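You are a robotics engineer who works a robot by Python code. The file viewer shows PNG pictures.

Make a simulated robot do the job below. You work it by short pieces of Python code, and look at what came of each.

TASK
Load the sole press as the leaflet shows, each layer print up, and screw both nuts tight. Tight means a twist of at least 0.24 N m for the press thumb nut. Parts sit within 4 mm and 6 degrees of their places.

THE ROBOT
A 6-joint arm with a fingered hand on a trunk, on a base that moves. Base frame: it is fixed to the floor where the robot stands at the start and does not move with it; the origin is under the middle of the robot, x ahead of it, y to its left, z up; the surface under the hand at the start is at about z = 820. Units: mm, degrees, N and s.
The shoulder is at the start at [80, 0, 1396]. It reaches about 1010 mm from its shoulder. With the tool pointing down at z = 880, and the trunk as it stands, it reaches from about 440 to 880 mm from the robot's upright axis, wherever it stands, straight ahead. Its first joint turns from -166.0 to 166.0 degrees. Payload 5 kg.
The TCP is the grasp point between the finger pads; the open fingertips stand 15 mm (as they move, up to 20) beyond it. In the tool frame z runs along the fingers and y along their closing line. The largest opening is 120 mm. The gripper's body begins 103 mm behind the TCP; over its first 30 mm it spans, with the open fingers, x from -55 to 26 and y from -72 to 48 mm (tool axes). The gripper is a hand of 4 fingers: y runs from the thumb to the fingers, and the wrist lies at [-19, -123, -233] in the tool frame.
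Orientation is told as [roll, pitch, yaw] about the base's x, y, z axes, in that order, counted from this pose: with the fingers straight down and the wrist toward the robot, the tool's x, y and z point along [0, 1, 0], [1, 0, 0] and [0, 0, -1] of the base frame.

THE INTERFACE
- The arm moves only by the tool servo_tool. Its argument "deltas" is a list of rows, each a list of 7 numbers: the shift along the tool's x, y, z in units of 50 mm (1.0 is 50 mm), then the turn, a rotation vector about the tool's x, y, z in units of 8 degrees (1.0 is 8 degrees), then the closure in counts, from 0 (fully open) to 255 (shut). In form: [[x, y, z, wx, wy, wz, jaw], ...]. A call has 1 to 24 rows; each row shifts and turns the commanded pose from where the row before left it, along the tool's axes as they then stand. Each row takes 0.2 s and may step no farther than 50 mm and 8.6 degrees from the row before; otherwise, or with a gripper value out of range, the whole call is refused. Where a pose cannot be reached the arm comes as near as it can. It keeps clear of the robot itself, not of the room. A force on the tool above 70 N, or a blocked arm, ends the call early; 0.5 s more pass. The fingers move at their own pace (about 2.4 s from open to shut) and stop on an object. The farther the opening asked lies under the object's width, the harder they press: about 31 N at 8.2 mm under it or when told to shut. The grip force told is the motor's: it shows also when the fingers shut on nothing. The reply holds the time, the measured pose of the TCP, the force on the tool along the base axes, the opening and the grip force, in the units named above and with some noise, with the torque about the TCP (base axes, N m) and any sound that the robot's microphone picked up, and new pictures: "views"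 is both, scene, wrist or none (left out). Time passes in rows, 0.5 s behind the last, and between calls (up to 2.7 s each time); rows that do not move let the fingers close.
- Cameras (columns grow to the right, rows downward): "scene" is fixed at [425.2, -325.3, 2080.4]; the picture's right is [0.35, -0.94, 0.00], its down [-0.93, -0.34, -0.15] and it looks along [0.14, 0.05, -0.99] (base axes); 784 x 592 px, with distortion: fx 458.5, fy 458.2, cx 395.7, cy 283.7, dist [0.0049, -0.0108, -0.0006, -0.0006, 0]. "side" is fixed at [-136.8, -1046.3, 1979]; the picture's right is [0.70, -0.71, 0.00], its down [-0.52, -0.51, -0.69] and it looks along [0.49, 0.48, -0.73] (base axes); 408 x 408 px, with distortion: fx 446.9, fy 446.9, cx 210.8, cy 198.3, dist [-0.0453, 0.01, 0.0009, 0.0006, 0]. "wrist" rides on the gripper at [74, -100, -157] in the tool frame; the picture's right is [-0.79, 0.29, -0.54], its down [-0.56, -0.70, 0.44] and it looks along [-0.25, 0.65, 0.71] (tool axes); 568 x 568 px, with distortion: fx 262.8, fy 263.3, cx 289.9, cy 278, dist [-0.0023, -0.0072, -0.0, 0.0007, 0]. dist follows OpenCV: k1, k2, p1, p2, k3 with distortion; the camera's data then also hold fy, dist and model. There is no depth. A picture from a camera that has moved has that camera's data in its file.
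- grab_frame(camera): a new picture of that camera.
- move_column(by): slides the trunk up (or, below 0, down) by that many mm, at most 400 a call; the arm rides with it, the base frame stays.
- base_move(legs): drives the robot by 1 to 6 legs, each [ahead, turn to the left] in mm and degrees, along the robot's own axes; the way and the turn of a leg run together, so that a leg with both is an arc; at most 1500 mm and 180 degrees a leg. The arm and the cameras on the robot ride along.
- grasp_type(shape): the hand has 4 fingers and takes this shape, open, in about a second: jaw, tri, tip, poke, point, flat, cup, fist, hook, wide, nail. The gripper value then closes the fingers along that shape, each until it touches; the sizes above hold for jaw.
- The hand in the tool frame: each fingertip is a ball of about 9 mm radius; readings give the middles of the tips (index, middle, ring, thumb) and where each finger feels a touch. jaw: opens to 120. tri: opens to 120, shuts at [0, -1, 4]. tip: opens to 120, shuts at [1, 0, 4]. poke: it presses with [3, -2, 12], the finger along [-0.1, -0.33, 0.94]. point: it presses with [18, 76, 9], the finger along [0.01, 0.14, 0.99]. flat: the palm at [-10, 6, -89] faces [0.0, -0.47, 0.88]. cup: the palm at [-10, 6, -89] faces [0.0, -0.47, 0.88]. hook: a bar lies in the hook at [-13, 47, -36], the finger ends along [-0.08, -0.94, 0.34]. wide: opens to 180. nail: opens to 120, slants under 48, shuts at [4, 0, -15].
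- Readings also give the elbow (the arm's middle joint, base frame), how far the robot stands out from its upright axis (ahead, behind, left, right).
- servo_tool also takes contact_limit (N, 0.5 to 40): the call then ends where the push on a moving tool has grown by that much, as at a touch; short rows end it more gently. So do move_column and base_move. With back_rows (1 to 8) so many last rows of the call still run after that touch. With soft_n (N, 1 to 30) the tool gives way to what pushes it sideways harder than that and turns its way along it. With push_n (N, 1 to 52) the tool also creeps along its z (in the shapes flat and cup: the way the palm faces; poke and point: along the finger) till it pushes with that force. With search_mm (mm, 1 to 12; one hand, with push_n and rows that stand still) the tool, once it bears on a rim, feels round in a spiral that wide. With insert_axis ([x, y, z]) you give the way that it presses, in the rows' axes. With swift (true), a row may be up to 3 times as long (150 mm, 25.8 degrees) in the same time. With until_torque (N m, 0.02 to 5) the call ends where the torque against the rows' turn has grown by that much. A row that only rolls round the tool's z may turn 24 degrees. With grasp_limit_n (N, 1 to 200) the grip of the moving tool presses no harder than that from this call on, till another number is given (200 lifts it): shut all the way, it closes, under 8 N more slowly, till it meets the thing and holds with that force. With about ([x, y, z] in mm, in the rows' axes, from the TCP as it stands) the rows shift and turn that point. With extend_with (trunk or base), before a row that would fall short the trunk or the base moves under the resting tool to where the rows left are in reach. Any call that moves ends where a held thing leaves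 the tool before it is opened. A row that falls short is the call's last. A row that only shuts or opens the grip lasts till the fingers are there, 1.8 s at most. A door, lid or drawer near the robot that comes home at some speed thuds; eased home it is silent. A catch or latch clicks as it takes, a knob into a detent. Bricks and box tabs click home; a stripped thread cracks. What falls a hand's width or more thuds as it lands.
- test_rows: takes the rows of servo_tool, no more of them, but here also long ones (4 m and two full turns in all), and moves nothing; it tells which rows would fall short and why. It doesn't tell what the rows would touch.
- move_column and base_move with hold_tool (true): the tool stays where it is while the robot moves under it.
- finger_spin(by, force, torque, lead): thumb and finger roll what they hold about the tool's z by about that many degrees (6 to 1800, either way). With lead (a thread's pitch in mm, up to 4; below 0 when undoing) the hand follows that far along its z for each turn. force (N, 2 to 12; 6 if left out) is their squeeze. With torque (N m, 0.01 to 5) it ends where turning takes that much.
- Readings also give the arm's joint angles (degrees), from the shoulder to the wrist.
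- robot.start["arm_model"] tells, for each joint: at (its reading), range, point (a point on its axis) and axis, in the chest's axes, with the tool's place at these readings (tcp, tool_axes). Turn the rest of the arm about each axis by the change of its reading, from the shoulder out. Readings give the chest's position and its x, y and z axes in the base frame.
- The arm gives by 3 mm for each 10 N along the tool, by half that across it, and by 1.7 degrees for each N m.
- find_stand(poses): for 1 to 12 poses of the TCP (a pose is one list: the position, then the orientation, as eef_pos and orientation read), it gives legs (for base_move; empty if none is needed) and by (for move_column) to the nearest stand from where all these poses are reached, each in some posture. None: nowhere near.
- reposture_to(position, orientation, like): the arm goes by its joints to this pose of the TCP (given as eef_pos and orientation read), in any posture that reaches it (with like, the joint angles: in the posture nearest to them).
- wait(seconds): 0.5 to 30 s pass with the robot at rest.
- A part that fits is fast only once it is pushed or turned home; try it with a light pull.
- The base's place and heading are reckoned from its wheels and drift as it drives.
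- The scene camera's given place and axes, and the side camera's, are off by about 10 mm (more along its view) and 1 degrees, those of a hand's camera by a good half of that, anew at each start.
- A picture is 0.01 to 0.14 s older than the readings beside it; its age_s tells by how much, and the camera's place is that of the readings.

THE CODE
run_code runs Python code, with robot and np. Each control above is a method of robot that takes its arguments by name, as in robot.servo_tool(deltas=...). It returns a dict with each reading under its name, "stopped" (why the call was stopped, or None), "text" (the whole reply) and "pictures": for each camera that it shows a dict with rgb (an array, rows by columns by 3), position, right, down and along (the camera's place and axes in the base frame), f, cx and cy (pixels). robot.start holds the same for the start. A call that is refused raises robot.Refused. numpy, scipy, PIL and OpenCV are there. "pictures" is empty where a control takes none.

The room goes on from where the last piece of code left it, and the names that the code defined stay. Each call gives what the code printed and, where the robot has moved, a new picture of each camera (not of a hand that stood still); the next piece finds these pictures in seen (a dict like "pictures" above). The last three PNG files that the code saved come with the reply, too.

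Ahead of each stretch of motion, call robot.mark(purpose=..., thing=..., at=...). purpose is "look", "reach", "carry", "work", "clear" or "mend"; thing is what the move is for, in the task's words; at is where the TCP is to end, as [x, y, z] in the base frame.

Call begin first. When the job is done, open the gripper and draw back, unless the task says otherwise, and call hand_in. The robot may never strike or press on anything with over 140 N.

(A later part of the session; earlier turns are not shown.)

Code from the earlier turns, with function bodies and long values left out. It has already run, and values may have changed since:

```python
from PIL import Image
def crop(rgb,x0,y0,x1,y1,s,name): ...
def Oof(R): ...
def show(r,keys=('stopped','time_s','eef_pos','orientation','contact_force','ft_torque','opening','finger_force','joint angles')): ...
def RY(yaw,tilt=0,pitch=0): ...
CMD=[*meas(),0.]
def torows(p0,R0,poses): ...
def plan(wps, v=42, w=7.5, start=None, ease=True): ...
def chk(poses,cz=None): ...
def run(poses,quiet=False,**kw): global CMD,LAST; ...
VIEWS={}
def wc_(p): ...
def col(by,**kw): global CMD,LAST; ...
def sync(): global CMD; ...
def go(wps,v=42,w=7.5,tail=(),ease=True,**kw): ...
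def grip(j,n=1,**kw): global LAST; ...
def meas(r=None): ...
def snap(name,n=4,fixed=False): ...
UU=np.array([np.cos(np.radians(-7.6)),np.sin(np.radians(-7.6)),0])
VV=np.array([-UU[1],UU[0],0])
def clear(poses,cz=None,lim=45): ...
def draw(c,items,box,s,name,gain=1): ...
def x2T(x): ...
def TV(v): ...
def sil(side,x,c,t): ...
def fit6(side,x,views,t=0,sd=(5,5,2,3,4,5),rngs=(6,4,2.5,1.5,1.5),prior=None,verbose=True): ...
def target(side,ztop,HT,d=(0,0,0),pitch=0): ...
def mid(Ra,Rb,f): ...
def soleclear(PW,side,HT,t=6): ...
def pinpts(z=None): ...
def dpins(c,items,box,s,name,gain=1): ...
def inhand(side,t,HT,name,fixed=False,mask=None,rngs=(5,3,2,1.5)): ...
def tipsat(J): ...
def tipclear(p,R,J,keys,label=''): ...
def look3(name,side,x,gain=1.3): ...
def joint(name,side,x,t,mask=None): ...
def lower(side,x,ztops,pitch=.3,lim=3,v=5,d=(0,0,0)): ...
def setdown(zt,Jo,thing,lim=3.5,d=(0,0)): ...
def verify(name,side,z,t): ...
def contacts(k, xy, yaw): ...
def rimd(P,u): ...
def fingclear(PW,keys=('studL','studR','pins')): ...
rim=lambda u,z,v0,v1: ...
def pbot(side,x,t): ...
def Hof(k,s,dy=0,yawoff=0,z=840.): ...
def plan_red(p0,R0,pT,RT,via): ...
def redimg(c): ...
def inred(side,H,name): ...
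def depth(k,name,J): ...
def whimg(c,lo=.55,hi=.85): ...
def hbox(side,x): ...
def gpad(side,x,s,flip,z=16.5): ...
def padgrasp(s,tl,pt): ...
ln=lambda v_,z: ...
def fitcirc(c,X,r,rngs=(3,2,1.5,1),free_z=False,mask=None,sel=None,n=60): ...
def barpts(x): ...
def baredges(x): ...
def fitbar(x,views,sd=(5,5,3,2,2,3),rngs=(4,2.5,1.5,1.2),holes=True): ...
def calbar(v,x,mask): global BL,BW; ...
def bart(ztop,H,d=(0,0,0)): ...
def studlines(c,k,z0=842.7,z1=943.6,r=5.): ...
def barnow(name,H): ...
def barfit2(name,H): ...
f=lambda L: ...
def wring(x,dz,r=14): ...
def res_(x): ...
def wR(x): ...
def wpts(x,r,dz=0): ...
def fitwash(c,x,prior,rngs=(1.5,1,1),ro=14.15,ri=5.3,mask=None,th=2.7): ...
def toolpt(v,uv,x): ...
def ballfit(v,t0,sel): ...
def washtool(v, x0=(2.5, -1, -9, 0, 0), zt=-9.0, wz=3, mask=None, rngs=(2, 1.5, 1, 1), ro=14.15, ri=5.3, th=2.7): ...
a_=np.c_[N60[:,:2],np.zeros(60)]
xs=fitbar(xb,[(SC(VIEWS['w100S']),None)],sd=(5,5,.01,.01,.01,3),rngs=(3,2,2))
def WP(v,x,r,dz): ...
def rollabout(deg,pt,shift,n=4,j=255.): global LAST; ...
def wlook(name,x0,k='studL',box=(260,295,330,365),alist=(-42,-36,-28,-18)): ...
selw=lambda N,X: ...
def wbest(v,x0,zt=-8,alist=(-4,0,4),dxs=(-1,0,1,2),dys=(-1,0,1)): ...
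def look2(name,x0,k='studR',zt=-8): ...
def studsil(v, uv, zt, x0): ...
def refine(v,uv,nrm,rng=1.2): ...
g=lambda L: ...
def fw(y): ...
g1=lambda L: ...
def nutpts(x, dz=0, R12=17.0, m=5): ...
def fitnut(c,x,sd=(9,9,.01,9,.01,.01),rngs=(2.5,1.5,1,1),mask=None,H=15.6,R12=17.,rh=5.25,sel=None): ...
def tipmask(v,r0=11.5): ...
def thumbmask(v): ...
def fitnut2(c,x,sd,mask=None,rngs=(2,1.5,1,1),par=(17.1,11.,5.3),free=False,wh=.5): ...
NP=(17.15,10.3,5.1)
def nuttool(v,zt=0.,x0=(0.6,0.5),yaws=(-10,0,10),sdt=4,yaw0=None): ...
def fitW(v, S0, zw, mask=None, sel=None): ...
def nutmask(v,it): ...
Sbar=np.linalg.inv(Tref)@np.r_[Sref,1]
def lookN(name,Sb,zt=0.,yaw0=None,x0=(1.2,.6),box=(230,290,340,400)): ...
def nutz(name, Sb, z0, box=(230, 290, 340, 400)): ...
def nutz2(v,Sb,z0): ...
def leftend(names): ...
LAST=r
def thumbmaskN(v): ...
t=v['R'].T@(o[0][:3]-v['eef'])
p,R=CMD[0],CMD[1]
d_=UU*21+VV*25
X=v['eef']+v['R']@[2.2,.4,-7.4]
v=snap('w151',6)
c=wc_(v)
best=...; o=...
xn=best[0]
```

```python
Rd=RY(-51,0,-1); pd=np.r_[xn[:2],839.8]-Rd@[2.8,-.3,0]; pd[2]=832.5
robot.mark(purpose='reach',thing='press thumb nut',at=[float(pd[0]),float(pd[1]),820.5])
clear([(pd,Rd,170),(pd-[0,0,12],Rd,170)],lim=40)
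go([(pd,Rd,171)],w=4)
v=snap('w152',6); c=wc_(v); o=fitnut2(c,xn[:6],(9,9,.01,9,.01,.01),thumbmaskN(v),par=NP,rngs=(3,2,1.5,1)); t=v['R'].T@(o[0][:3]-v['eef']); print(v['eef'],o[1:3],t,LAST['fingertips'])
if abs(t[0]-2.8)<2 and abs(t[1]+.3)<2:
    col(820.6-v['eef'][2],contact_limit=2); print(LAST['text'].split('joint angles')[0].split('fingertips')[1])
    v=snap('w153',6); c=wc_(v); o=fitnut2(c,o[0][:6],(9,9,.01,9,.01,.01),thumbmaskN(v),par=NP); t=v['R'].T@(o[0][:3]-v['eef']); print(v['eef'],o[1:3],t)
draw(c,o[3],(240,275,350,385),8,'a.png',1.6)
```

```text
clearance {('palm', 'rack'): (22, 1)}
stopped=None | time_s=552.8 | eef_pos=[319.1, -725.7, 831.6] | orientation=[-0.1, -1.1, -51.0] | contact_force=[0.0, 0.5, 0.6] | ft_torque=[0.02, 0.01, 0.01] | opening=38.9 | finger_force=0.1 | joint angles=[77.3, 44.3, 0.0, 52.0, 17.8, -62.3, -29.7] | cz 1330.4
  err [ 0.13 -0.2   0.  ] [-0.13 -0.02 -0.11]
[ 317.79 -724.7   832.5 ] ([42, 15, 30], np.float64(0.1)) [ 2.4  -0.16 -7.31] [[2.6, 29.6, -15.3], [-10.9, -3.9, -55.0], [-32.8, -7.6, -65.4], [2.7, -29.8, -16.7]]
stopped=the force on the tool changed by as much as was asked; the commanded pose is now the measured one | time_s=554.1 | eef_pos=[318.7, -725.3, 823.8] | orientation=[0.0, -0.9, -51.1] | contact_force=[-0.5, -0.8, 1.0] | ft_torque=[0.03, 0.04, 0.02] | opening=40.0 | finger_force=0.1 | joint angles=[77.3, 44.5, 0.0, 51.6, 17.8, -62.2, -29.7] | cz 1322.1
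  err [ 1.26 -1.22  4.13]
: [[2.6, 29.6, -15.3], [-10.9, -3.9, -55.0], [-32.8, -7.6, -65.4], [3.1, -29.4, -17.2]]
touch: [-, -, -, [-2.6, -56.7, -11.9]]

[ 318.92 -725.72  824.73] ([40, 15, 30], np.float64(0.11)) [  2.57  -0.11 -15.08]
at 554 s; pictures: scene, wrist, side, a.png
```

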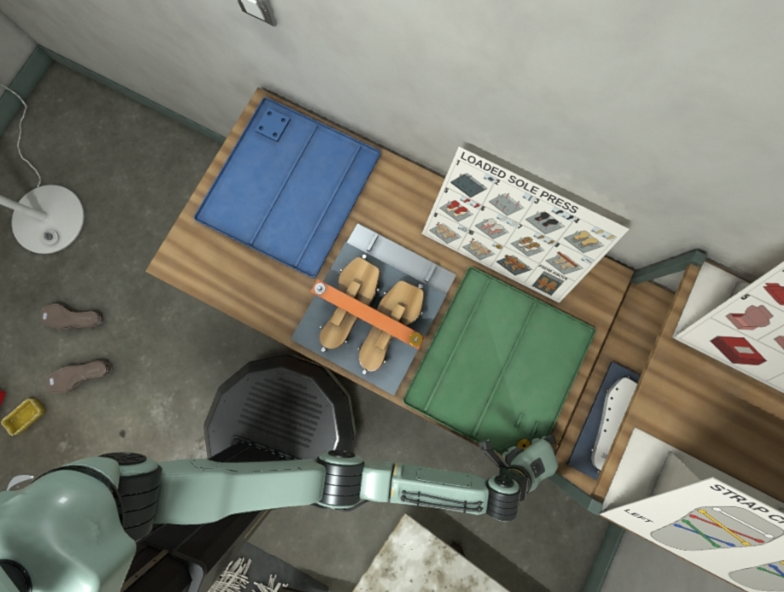

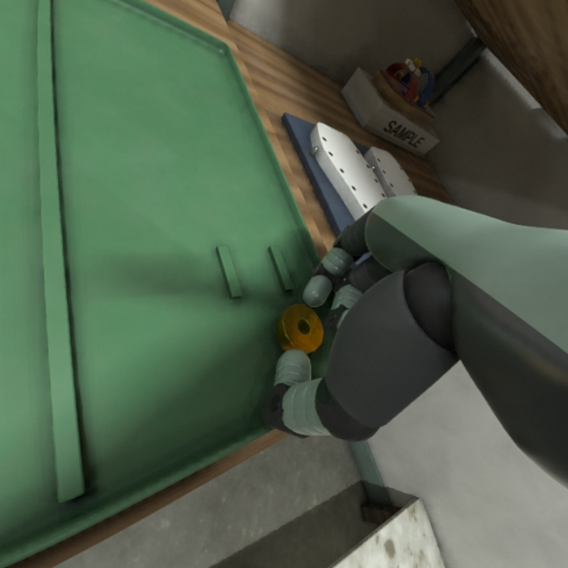

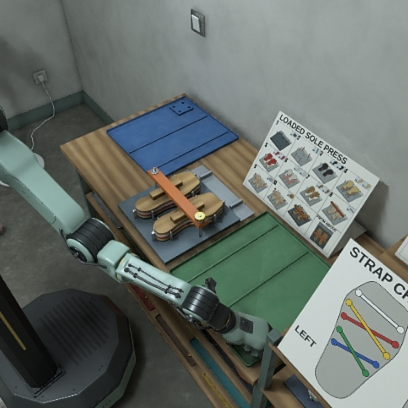

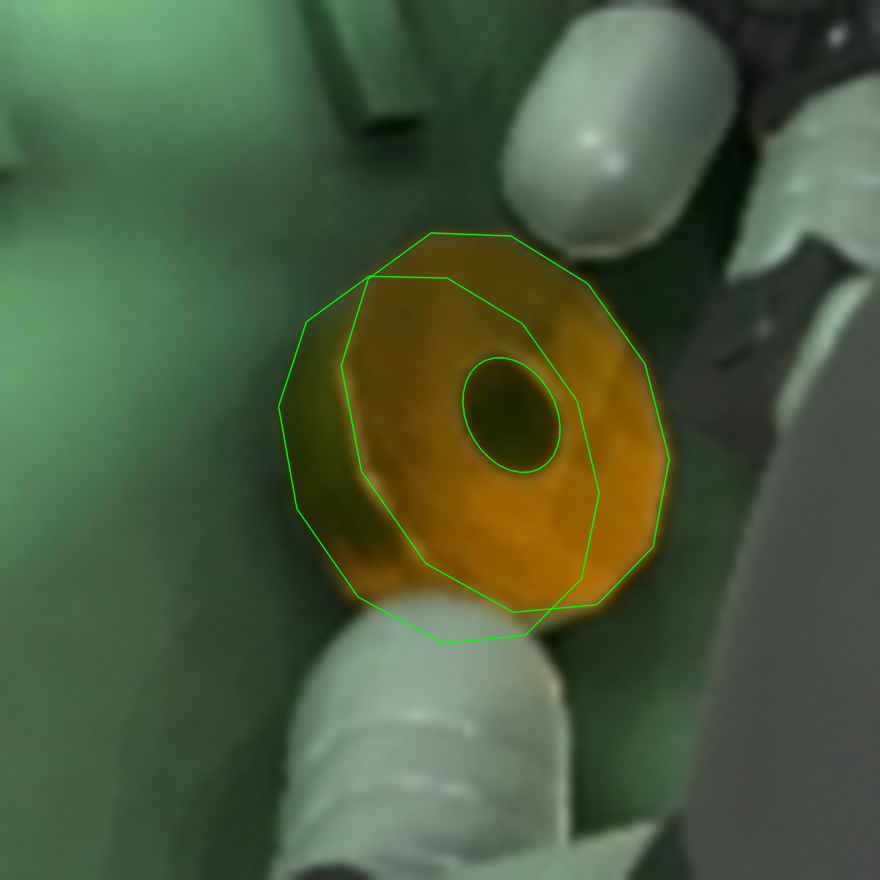

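```python
robot.mark(purpose='mend',thing='press thumb nut',at=[319.5,-722.5,840.5])
col(58)
r=robot.grasp_type(shape='tip'); LAST=r; CMD[2]=0
sync(); p,R=CMD[0],CMD[1]; Rd=RY(-46,0,-1.2); pd=np.r_[319.8,-723.2,862]-Rd@[0,0,0]
PW=[(p+(pd-p)*f,mid(R,Rd,f),160) for f in (.08,.2,.35,.5,.65,.8,.92,1)]; chk(PW); clear(PW,lim=30); run(PW)
v=snap('w154',6); c=wc_(v); best=None
for yw in (-10,0,10):
    o=fitnut2(c,np.r_[319.8,-723.2,839.8,yw,0,0],(9,9,.01,9,.01,.01),thumbmask(v),par=NP,rngs=(3,2,1.5,1)); print(np.round(o[0][:4],2),o[1:3])
    if best is None or o[2]<best[2]: best=o
xn=best[0]; print(v['eef'],v['R'].T@(xn[:3]-v['eef']),LAST['fingertips'])
draw(c,best[3],(220,270,380,430),6,'a.png',1.4)
```

```text
stopped=None | time_s=555.4 | eef_pos=[318.3, -725.5, 881.3] | orientation=[-0.2, -1.2, -51.1] | contact_force=[0.2, 0.0, 0.7] | ft_torque=[-0.01, 0.0, 0.01] | opening=39.2 | finger_force=0.1 | joint angles=[77.3, 44.2, 0.0, 51.9, 17.9, -62.1, -29.8] | cz 1380.0
  err [ 0.45 -1.11  4.77]
8 rows; q min [ 78.  44.   0.  45.  18. -62. -38.] max [ 78.  46.   0.  51.  22. -59. -31.]
clearance {('palm', 'rack'): (22, 0)}
stopped=None | time_s=558.6 | eef_pos=[319.5, -722.4, 859.6] | orientation=[-0.1, -0.9, -46.1] | contact_force=[-0.3, 0.8, 0.0] | ft_torque=[0.0, -0.02, -0.01] | opening=46.2 | finger_force=0.0 | joint angles=[77.9, 45.6, 0.0, 45.5, 22.0, -59.6, -37.7] | cz 1380.0
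  err [-0.98  0.25 -2.15] [ 0.03  0.16 -0.08]
[ 320.1  -723.55  839.8    -4.32] ([39, 26, 30], np.float64(0.1))
[ 320.11 -723.56  839.8    -4.  ] ([39, 26, 30], np.float64(0.1))
[ 320.04 -723.5   839.8     3.54] ([33, 30, 30], np.float64(0.13))
[ 318.82 -722.95  859.85] [ 0.53  0.95 20.07] [[0.7, 30.2, 3.9], [-11.9, -3.9, -55.0], [-32.9, -7.4, -66.1], [0.3, -33.3, 3.4]]
at 559 s; pictures: scene, wrist, side, a.png
```

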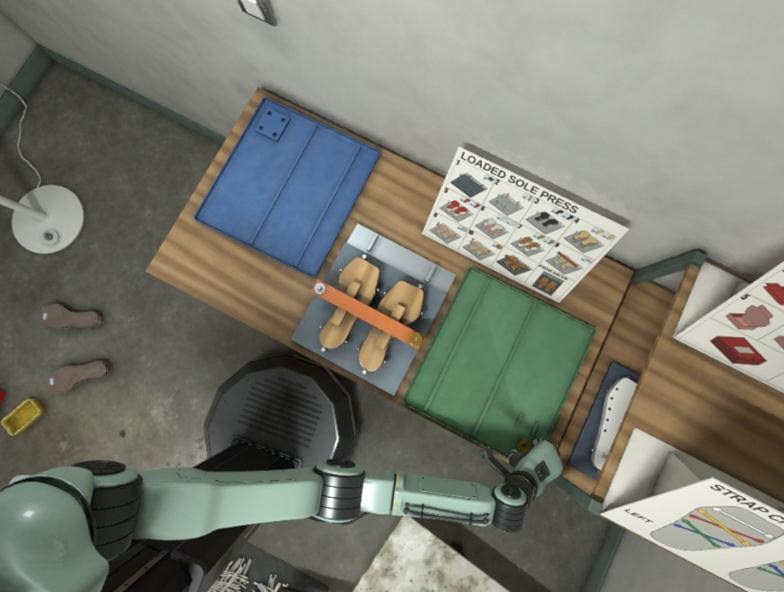

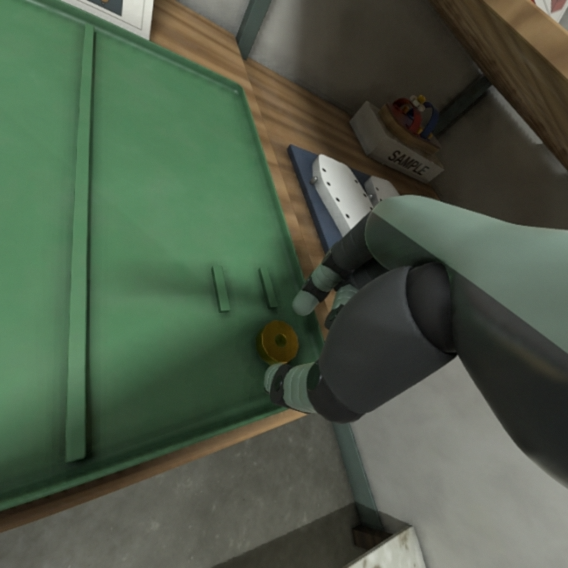

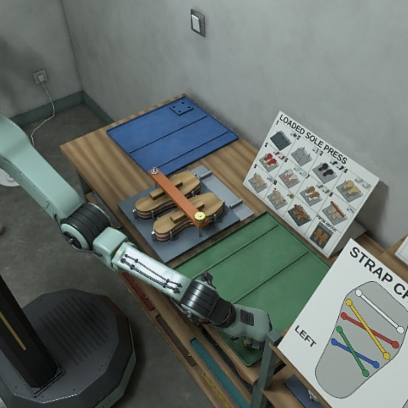

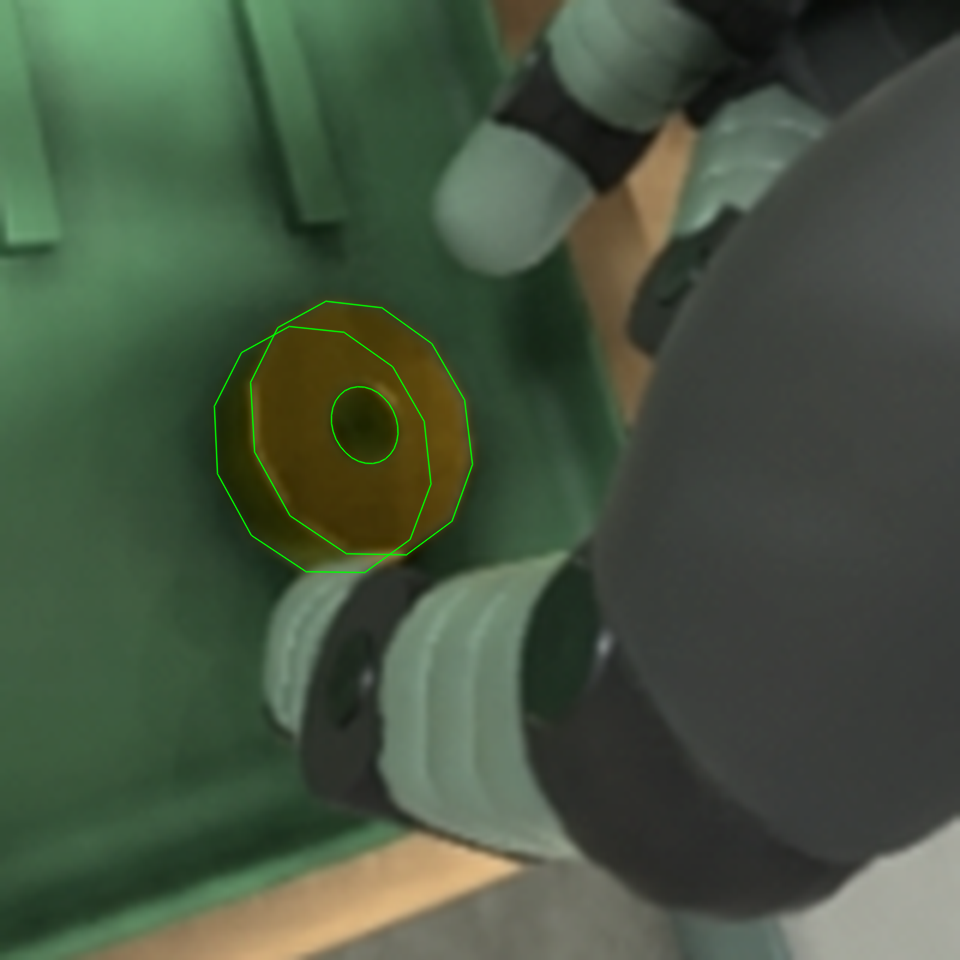

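```python
print(meas())
```

```text
(array([ 318.82, -722.95,  859.85]), array([[ 0.72,  0.69,  0.01],
       [ 0.69, -0.72, -0.01],
       [-0.  ,  0.02, -1.  ]]))
at 559 s; pictures: none, as the robot has not moved
```

```python
robot.mark(purpose='reach',thing='press thumb nut',at=[318.8,-723,840.2])
sync()
r=col(-19.7,contact_limit=2)
print(r['stopped'])
v=snap('n2d',6)
Image.fromarray(v['rgb']).save('a.png')
```

```text
stopped=None | time_s=560.4 | eef_pos=[319.8, -722.1, 840.4] | orientation=[-0.1, -0.9, -46.1] | contact_force=[0.0, 0.3, 0.6] | ft_torque=[0.03, 0.01, 0.03] | opening=45.8 | finger_force=0.1 | joint angles=[77.9, 45.6, 0.0, 45.7, 22.0, -59.6, -37.7] | cz 1362.1
  err [0.47 1.68 0.43]
None
at 560 s; pictures: scene, wrist, side, a.png
```

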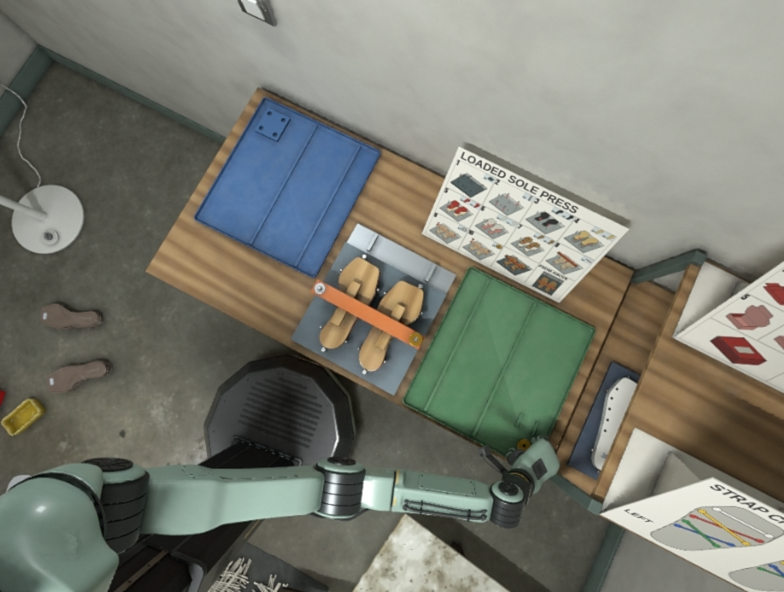

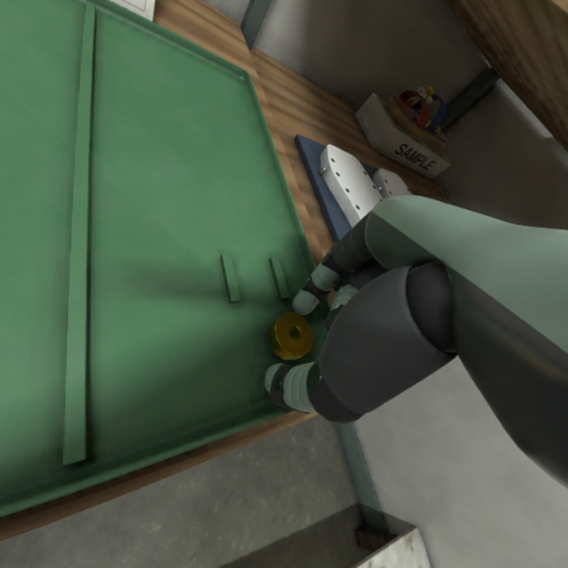

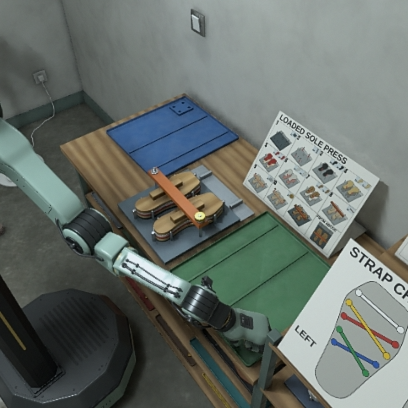

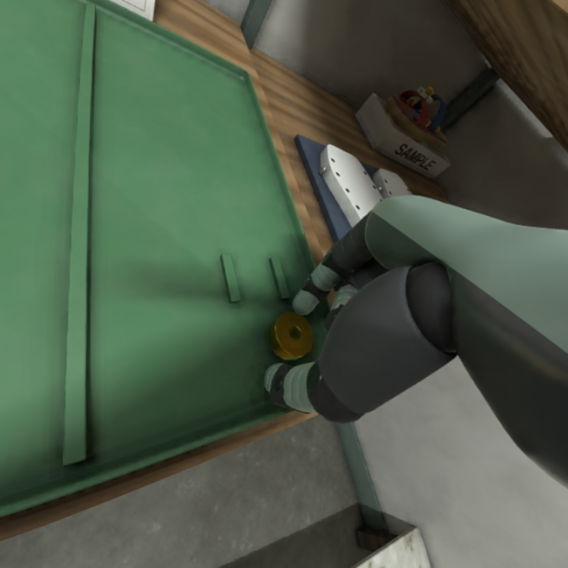

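```python
v=VIEWS['n2d']
x,it,Rr=nuttool(v,zt=0.6,yaws=(-10,0,10))
d=v['R'].T@(x[:3]-v['eef'])
print(d)
if abs(d[0]-0.7)<2 and abs(d[1]-0.5)<3:
    r=grip(255,3,grasp_limit_n=12)
    v=snap('n2g',8); x,it,Rr=nuttool(v,zt=0.6)
    draw(wc_(v),it,(230,290,340,400),7,'a.png',1.4)
```

```text
nut [ 320.25 -722.26  839.98  -31.45   -0.13   -0.53] [41, 31, 30] 0.15 top in tool [0.01 1.36 0.61] axis in tool [ 0.42 -0.43]
[0.01 1.36 0.61]
stopped=None | time_s=562.5 | eef_pos=[319.7, -722.2, 840.3] | orientation=[-0.1, -0.9, -46.1] | contact_force=[0.3, 0.3, 0.1] | ft_torque=[-0.01, 0.01, 0.02] | opening=27.6 | finger_force=12.3 | joint angles=[77.9, 45.6, 0.0, 45.6, 22.0, -59.6, -37.7] | cz 1362.1
  tips [[0.7, 22.6, 5.0], [-11.2, -3.6, -66.5], [-33.1, -7.3, -75.0], [0.0, -22.6, 3.4]] {'touch': [[2.2, 15.9, 4.9], None, None, [-0.6, -16.2, 2.5]]}
nut [ 319.52 -721.38  839.92  -31.18   -0.37    0.84] [34, 18, 23] 0.11 top in tool [0.21 0.28 0.6 ] axis in tool [-0.72 -1.2 ]
at 563 s; pictures: scene, wrist, side, a.png
```

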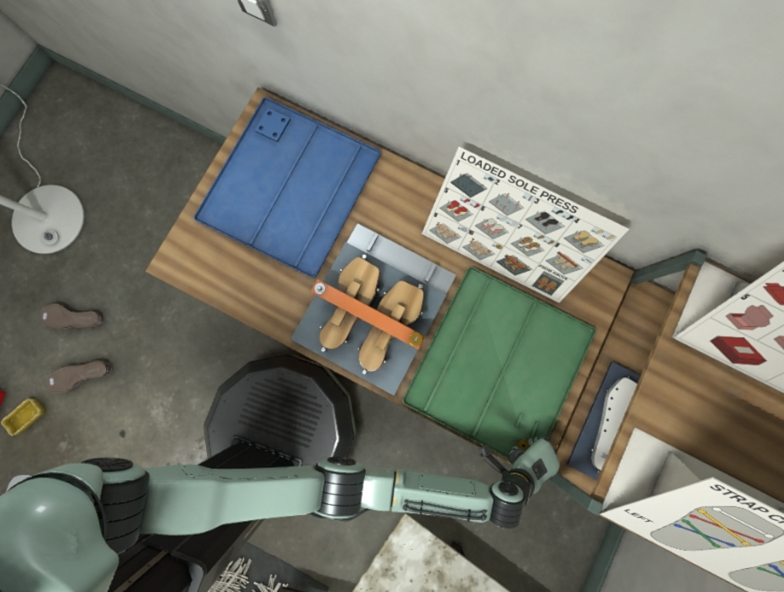

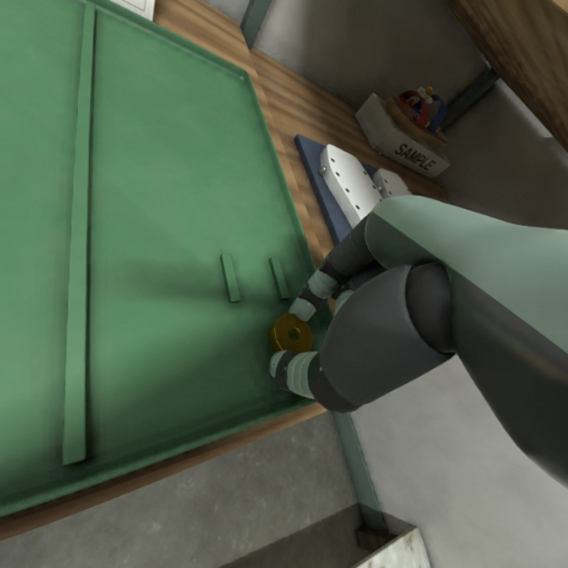

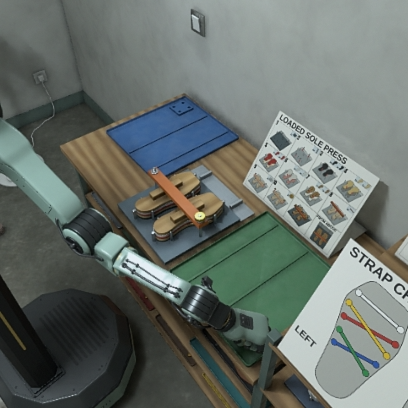

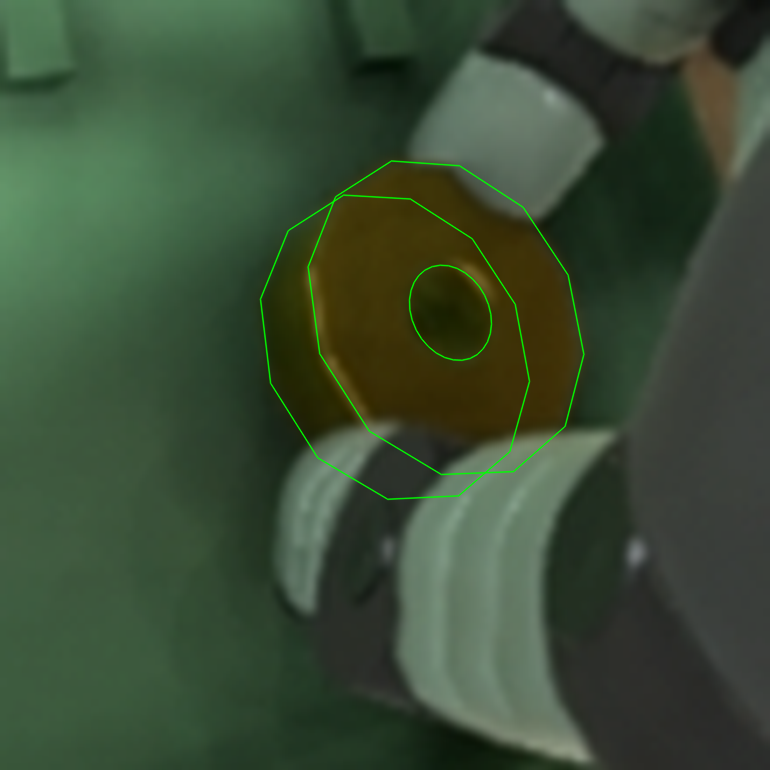

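```python
robot.mark(purpose='carry',thing='press thumb nut',at=[521.2,-101,948])
sync()
r=col(35)
v=snap('n2l',8); x,it,Rr=nuttool(v,zt=0.6)
draw(wc_(v),it,(230,290,340,400),7,'a.png',1.4)
print(r['touch'],r['opening'])
sync(); p,R=meas()
print(studL if 'studL' in globals() else None, UU,VV)
wps=[(p+55*np.r_[VV[:2],0]+[0,0,8],RY(-42),255),
     ([395,-530,965],RY(-25),255),
     ([470,-340,1000],RY(-3),255),
     ([515,-135,995],RY(11),255),
     ([520.8,-101.3,984],RY(12),255)]
PW=plan(wps,38,6); chk(PW); clear(PW,lim=60)
for q in PW: print(np.round(q[0]),np.round(Oof(q[1])))
```

```text
stopped=None | time_s=563.6 | eef_pos=[320.3, -721.1, 875.0] | orientation=[-0.1, -0.9, -46.1] | contact_force=[0.2, -0.1, -1.1] | ft_torque=[-0.02, 0.0, -0.01] | opening=27.6 | finger_force=12.1 | joint angles=[77.9, 45.5, 0.0, 45.8, 22.0, -59.7, -37.6] | cz 1395.3
  err [0.33 0.29 0.26]
nut [ 319.74 -721.05  875.18  -30.7     0.54   -0.45] [32, 19, 18] 0.14 top in tool [0.16 0.17 0.6 ] axis in tool [ 0.75 -0.96]
[[1.9, 16.0, 4.5], None, None, [-2.0, -16.2, 3.6]] 27.6
None [ 0.99 -0.13  0.  ] [0.13 0.99 0.  ]
20 rows; q min [  25.    8.    0.   53.   21. -108.  -37.] max [ 78.  42.   0. 129.  29. -64. -25.]
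clearance {('palm', 'rack'): (45, 0)}
[ 321. -701.  878.] [ -0.  -1. -45.]
[ 327. -666.  884.] [  0.   0. -42.]
[ 337. -634.  897.] [  0.   0. -38.]
[ 351. -607.  916.] [  0.   0. -35.]
[ 367. -581.  936.] [  0.   0. -31.]
[ 383. -554.  954.] [  0.   0. -28.]
[ 398. -524.  967.] [  0.   0. -24.]
[ 412. -492.  976.] [  0.   0. -20.]
[ 426. -459.  984.] [  0.   0. -17.]
[ 440. -427.  991.] [  0.   0. -13.]
[ 453. -393.  996.] [ 0.  0. -9.]
[ 464. -359. 1000.] [ 0.  0. -5.]
[ 474. -324. 1000.] [ 0.  0. -2.]
[ 483. -289. 1000.] [0. 0. 1.]
[ 491. -254.  999.] [0. 0. 3.]
[ 499. -219.  998.] [0. 0. 5.]
[ 506. -183.  997.] [0. 0. 8.]
[ 513. -148.  996.] [ 0.  0. 10.]
[ 519. -113.  989.] [ 0.  0. 12.]
[ 521. -101.  984.] [ 0.  0. 12.]
at 564 s; pictures: scene, wrist, side, a.png
```

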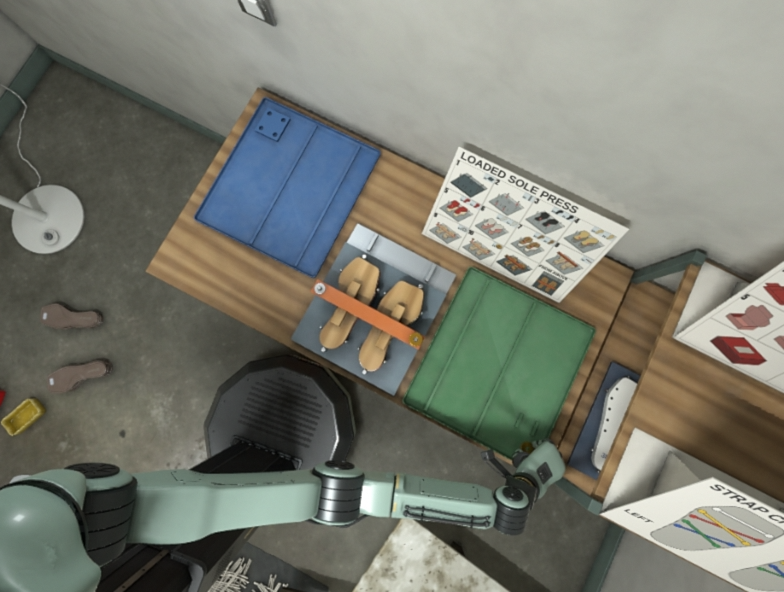

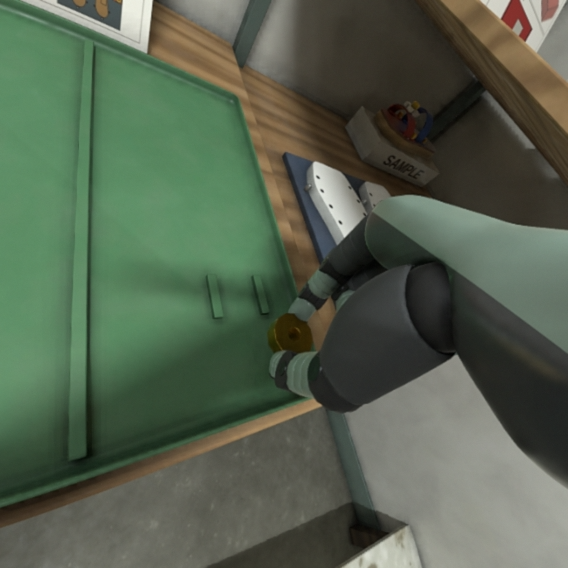

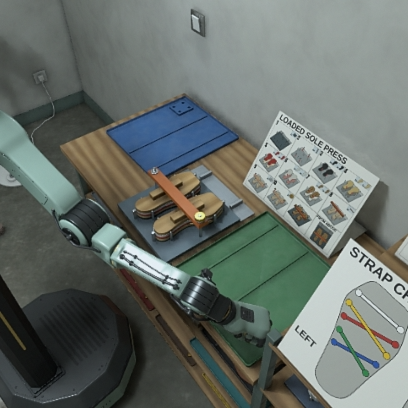

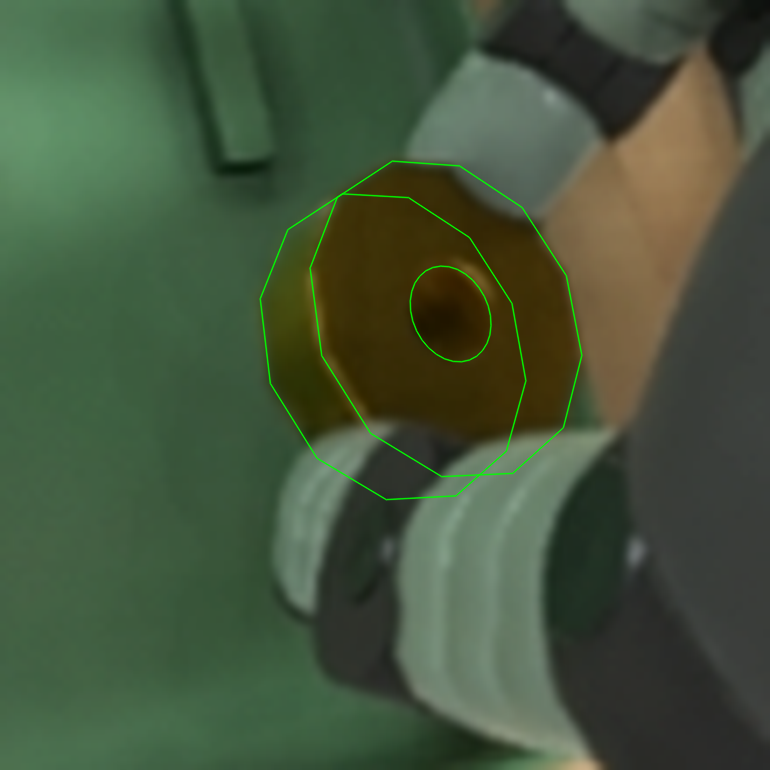

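```python
rows=torows(CMD[0],CMD[1],PW)
t=robot.test_rows(deltas=rows); print(t['text'][:400])
if 'short' not in t['text'] or 'no row' in t['text'].lower() or 'all' in t['text'].lower()[:40]:
    r=run(PW)
    v=snap('n2s',10)
    crop(np.clip(v['rgb']*1.3,0,255).astype(np.uint8),200,250,380,430,5,'a.png')
```

```text
every row is in reach
fingertips at the last pose, as now bent (base frame): [[540.0, -97.0, 978.0], [519.0, -114.0, 1052.0], [521.0, -136.0, 1060.0], [497.0, -107.0, 980.0]]
stopped=None | time_s=568.2 | eef_pos=[518.2, -102.2, 983.3] | orientation=[0.0, -0.3, 11.9] | contact_force=[-0.5, -0.9, -1.0] | ft_torque=[0.02, -0.04, 0.0] | opening=27.9 | finger_force=12.1 | joint angles=[24.5, 7.4, 0.0, 129.1, 21.7, -103.9, -25.0] | cz 1395.3
  err [-1.98 -1.87  0.34] [-0.06 -0.37 -0.07]
at 568 s; pictures: scene, wrist, side, a.png
```

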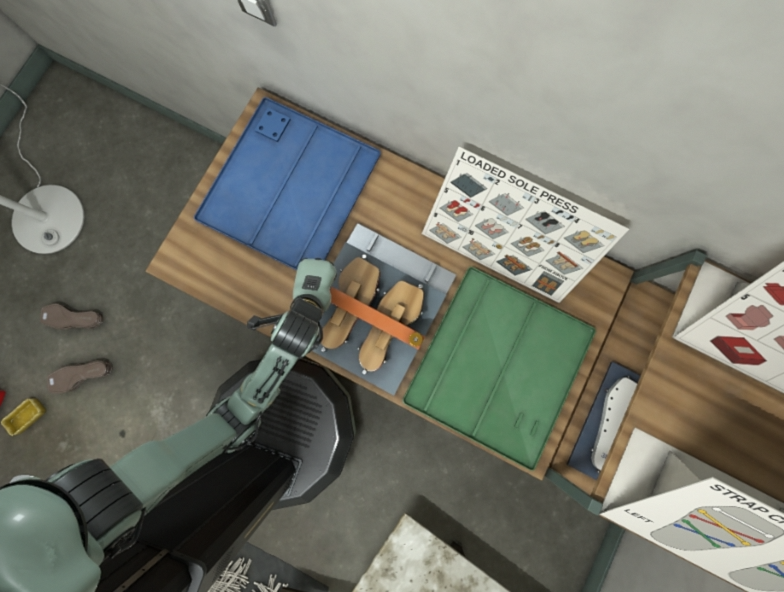

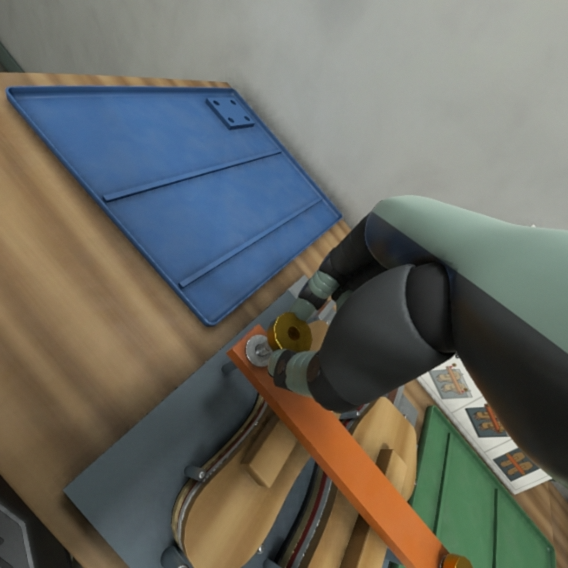

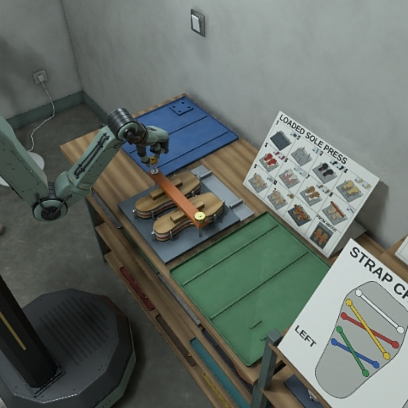

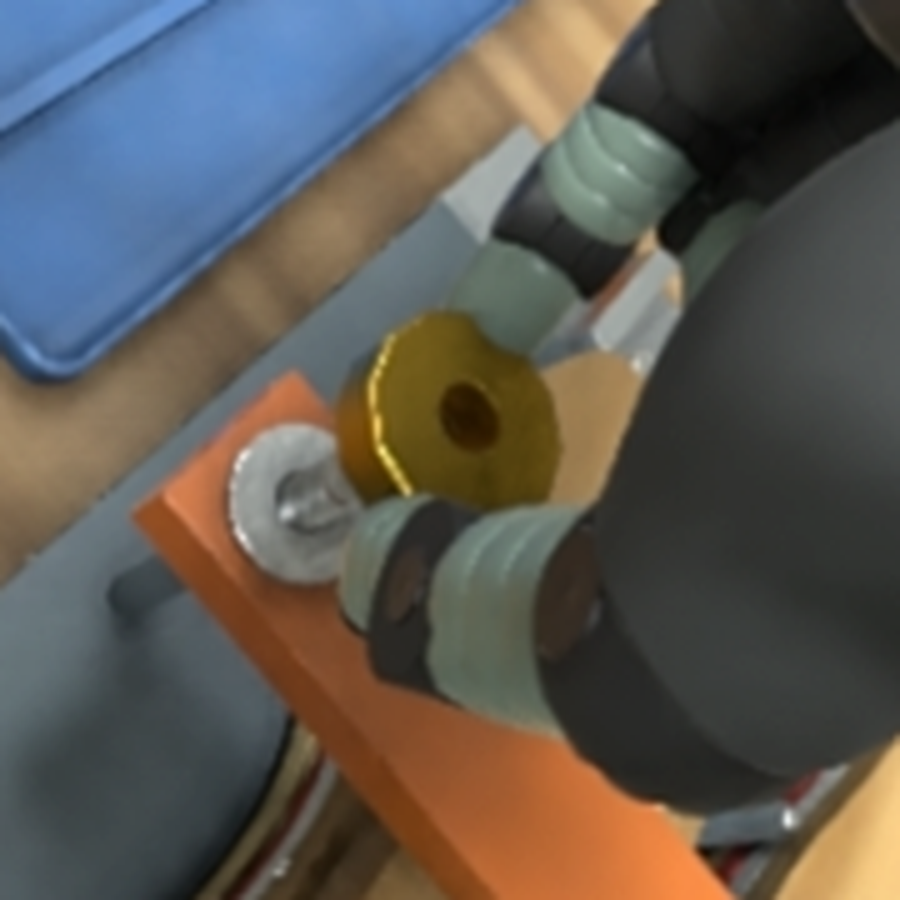

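```python
print(xs, Sbar)
v=VIEWS['n2s']; c=wc_(v)
xn,it,Rr=nuttool(v,zt=0.6,x0=(.2,.2)); M=nutmask(v,it)
xb2=fitbar(np.r_[xs[:2],924.8,xs[3:]],[(c,M)],sd=(3,3,3,.5,.5,1),rngs=(3,2,1.2),holes=False); T=x2T(xb2)
print(xb2)
for Sb in [(134.5,0,19,1)]:
    S=(T@np.array(Sb))[:3]; print(S)
box=(235,310,305,380)
a=np.array(crop(np.clip(v['rgb']*1.1,0,255).astype(np.uint8),*box,12,'a.png'))
draw(c,it+[S+14*a_-[0,0,16],S+3.5*a_,S+5*a_-[0,0,11]]+barpts(xb2)[:1],box,12,'a.png',1.1); Image.fromarray(np.hstack([a,np.array(Image.open('a.png'))])).save('a.png')
```

```text
[ 501.23 -234.27  924.62   -0.03   -0.05   81.06] [-135.7    -0.12   18.98    1.  ]
nut [ 519.31 -102.22  983.74   26.16    0.66    1.14] [32, 19, 30] 0.1 top in tool [0.83 0.67 0.6 ] axis in tool [ 1.02 -1.33]
[ 500.45 -234.69  925.15   -0.06   -0.11   81.12] n [46, 6, 39, 0] med 0.09
[ 500.45 -234.69  925.15   -0.06   -0.11   81.12]
[ 521.2  -101.84  944.42]
at 568 s; pictures: a.png
```

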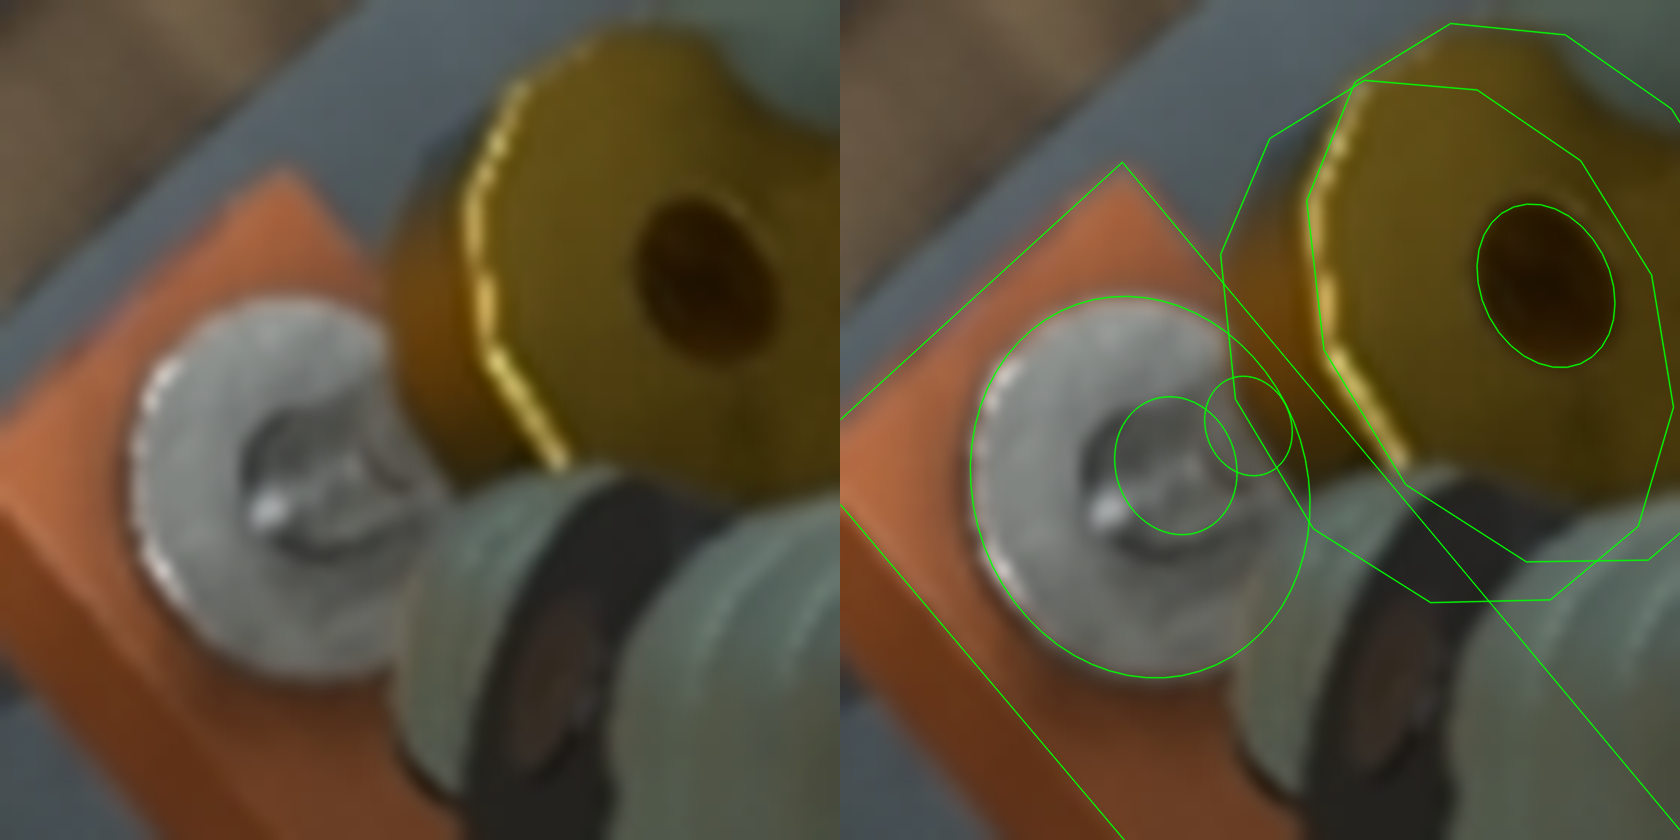

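```python
SbL=np.array([134.6,0.15,18.8,1.])
sync(); p,R=meas(); print(p)
r=go([(p+[2.1,0.5,-8],RY(12),255),(p+[2.2,0.5,-19],RY(12),255)],v=8,tail=(255,),contact_limit=3)
v,xn,S=lookN('n2a',SbL,zt=0.6,x0=(.6,.5))
```

```text
[ 518.82 -103.17  984.34]
stopped=None | time_s=569.7 | eef_pos=[521.6, -100.9, 964.2] | orientation=[-0.1, 0.3, 12.0] | contact_force=[0.2, 0.9, -0.6] | ft_torque=[0.0, -0.03, -0.04] | opening=27.9 | finger_force=12.1 | joint angles=[23.9, 6.0, 0.0, 126.9, 20.9, -101.0, -26.0] | cz 1395.5
  err [ 1.18  2.76 -1.52] [-0.19  0.    0.03]
nut [522.72 -99.55 963.21  28.86  -0.2    2.1 ] [33, 19, 30] 0.1 top in tool [0.24 0.59 0.6 ] axis in tool [ 0.43 -2.06]
[ 501.77 -232.6   925.02   -0.03   -0.06   81.1 ] n [40, 6, 34, 0] med 0.1
[522.2  -99.91 963.82] stud [522.43 -99.61 943.97] nut top - stud [ 0.3   0.06 19.24] nut bottom - stud [-0.28  0.01  3.45]
at 570 s; pictures: scene, wrist, side, a.png
```

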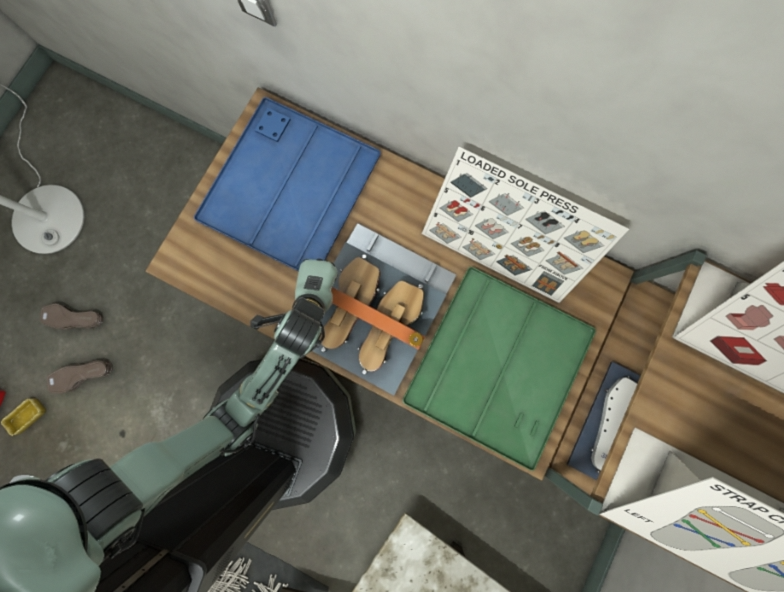

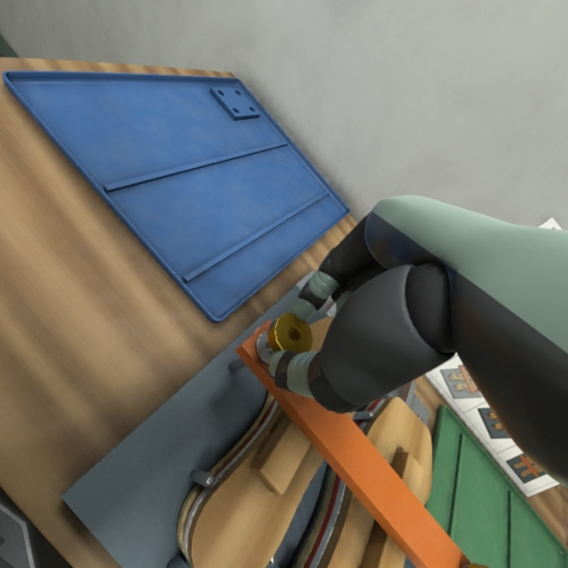

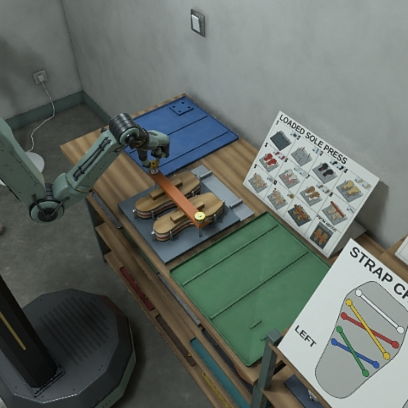

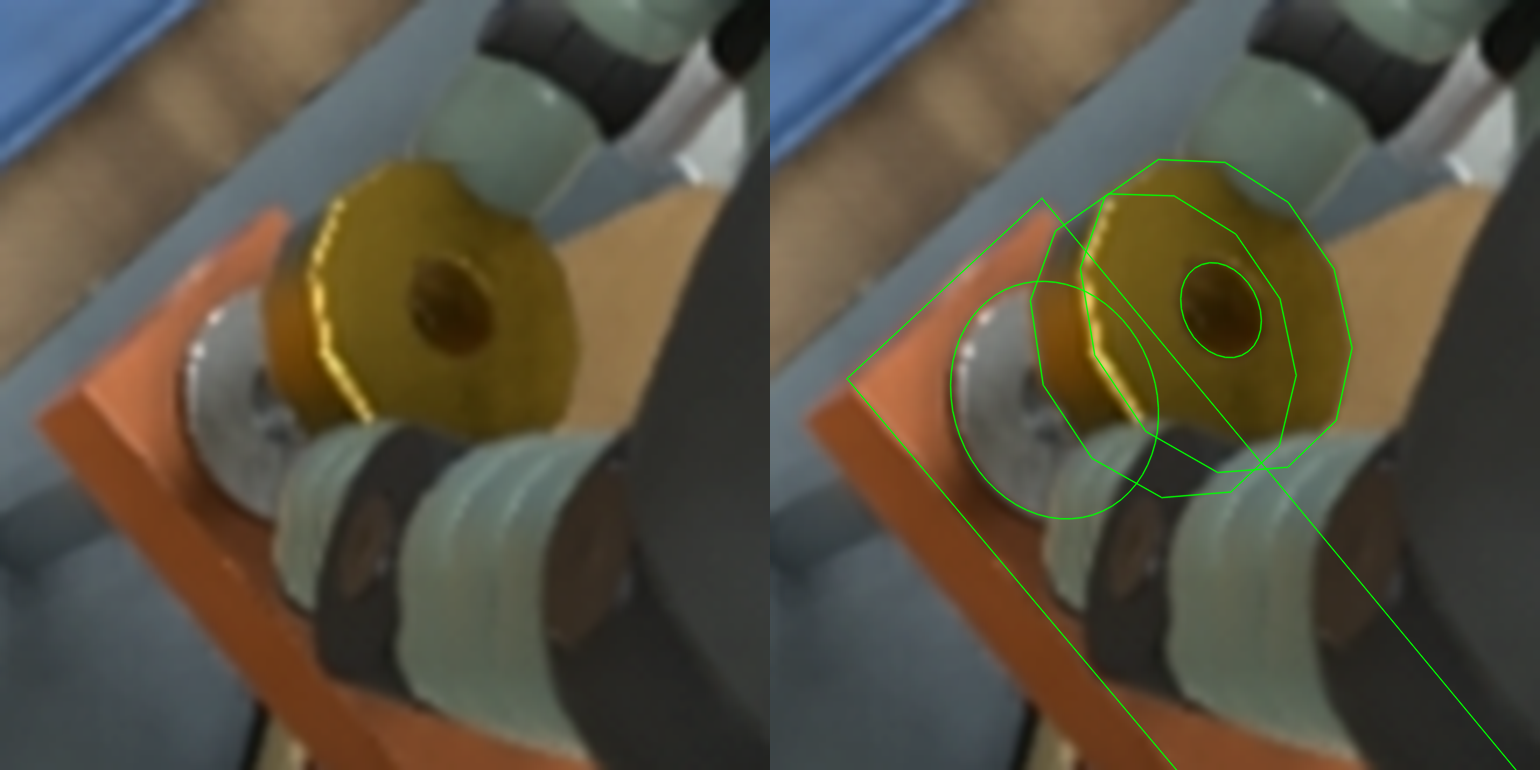

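```python
sync(); p,R=meas()
d=R.T@np.array([0,0,-1.2])/50
r=robot.servo_tool(deltas=[[*map(float,d),0,0,0,255.]]*15,contact_limit=3); LAST=r; sync(); show(r)
print(r['text'][:600])
v,xn,S=lookN('n2b',SbL,zt=0.6,x0=(.6,.5))
```

```text
stopped=stopped in row 14: the force on the tool changed by as much as was asked; the commanded pose now lies on the row's line, as far along as the tool got | time_s=573.0 | eef_pos=[521.7, -102.2, 950.2] | orientation=[-0.1, 0.2, 11.9] | contact_force=[-1.8, -0.9, -0.6] | ft_torque=[0.02, -0.07, -0.03] | opening=28.2 | finger_force=11.8 | joint angles=[24.2, 4.7, 0.0, 125.5, 20.9, -98.4, -27.1] | cz 1395.5
time_s: 573.0
eef_pos: [521.7, -102.2, 950.2]
orientation: [-0.1, 0.2, 11.9]
contact_force: [-1.8, -0.9, -0.6]
ft_torque: [0.02, -0.07, -0.03]
opening: 28.2
finger_force: 11.8
shape: tip
fingertips: [[0.7, 22.6, 5.0], [-11.1, -1.7, -69.1], [-32.6, -5.0, -77.1], [1.4, -23.0, 2.9]]
touch: [[2.3, 16.4, 5.1], -, -, [0.0, -15.9, 3.0]]
joint angles: [24.2, 4.7, 0.0, 125.5, 20.9, -98.4, -27.1]
elbow: [144.6, -30.6, 992.9]
joints allow a turn about the tool's z of: [90.0, -40.0]
trunk travel left (down, up): [-674.0, 166.0]
robot x, y, heading: [0.6, 0.3, 0.2]
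stands out: [577.0, 296.0, 338.0, 338.0]

nut [ 520.32 -102.13  949.8    25.79   -0.26    0.33] [33, 18, 30] 0.11 top in tool [0.86 0.15 0.6 ] axis in tool [-0.04 -0.36]
[ 499.65 -234.49  925.7    -0.05   -0.08   81.09] n [35, 6, 34, 0] med 0.11
[ 520.35 -102.99  950.41] stud [ 520.34 -101.51  944.68] nut top - stud [-0.02 -0.61  5.12] nut bottom - stud [ -0.11  -0.68 -10.68]
at 573 s; pictures: scene, wrist, side, a.png
```

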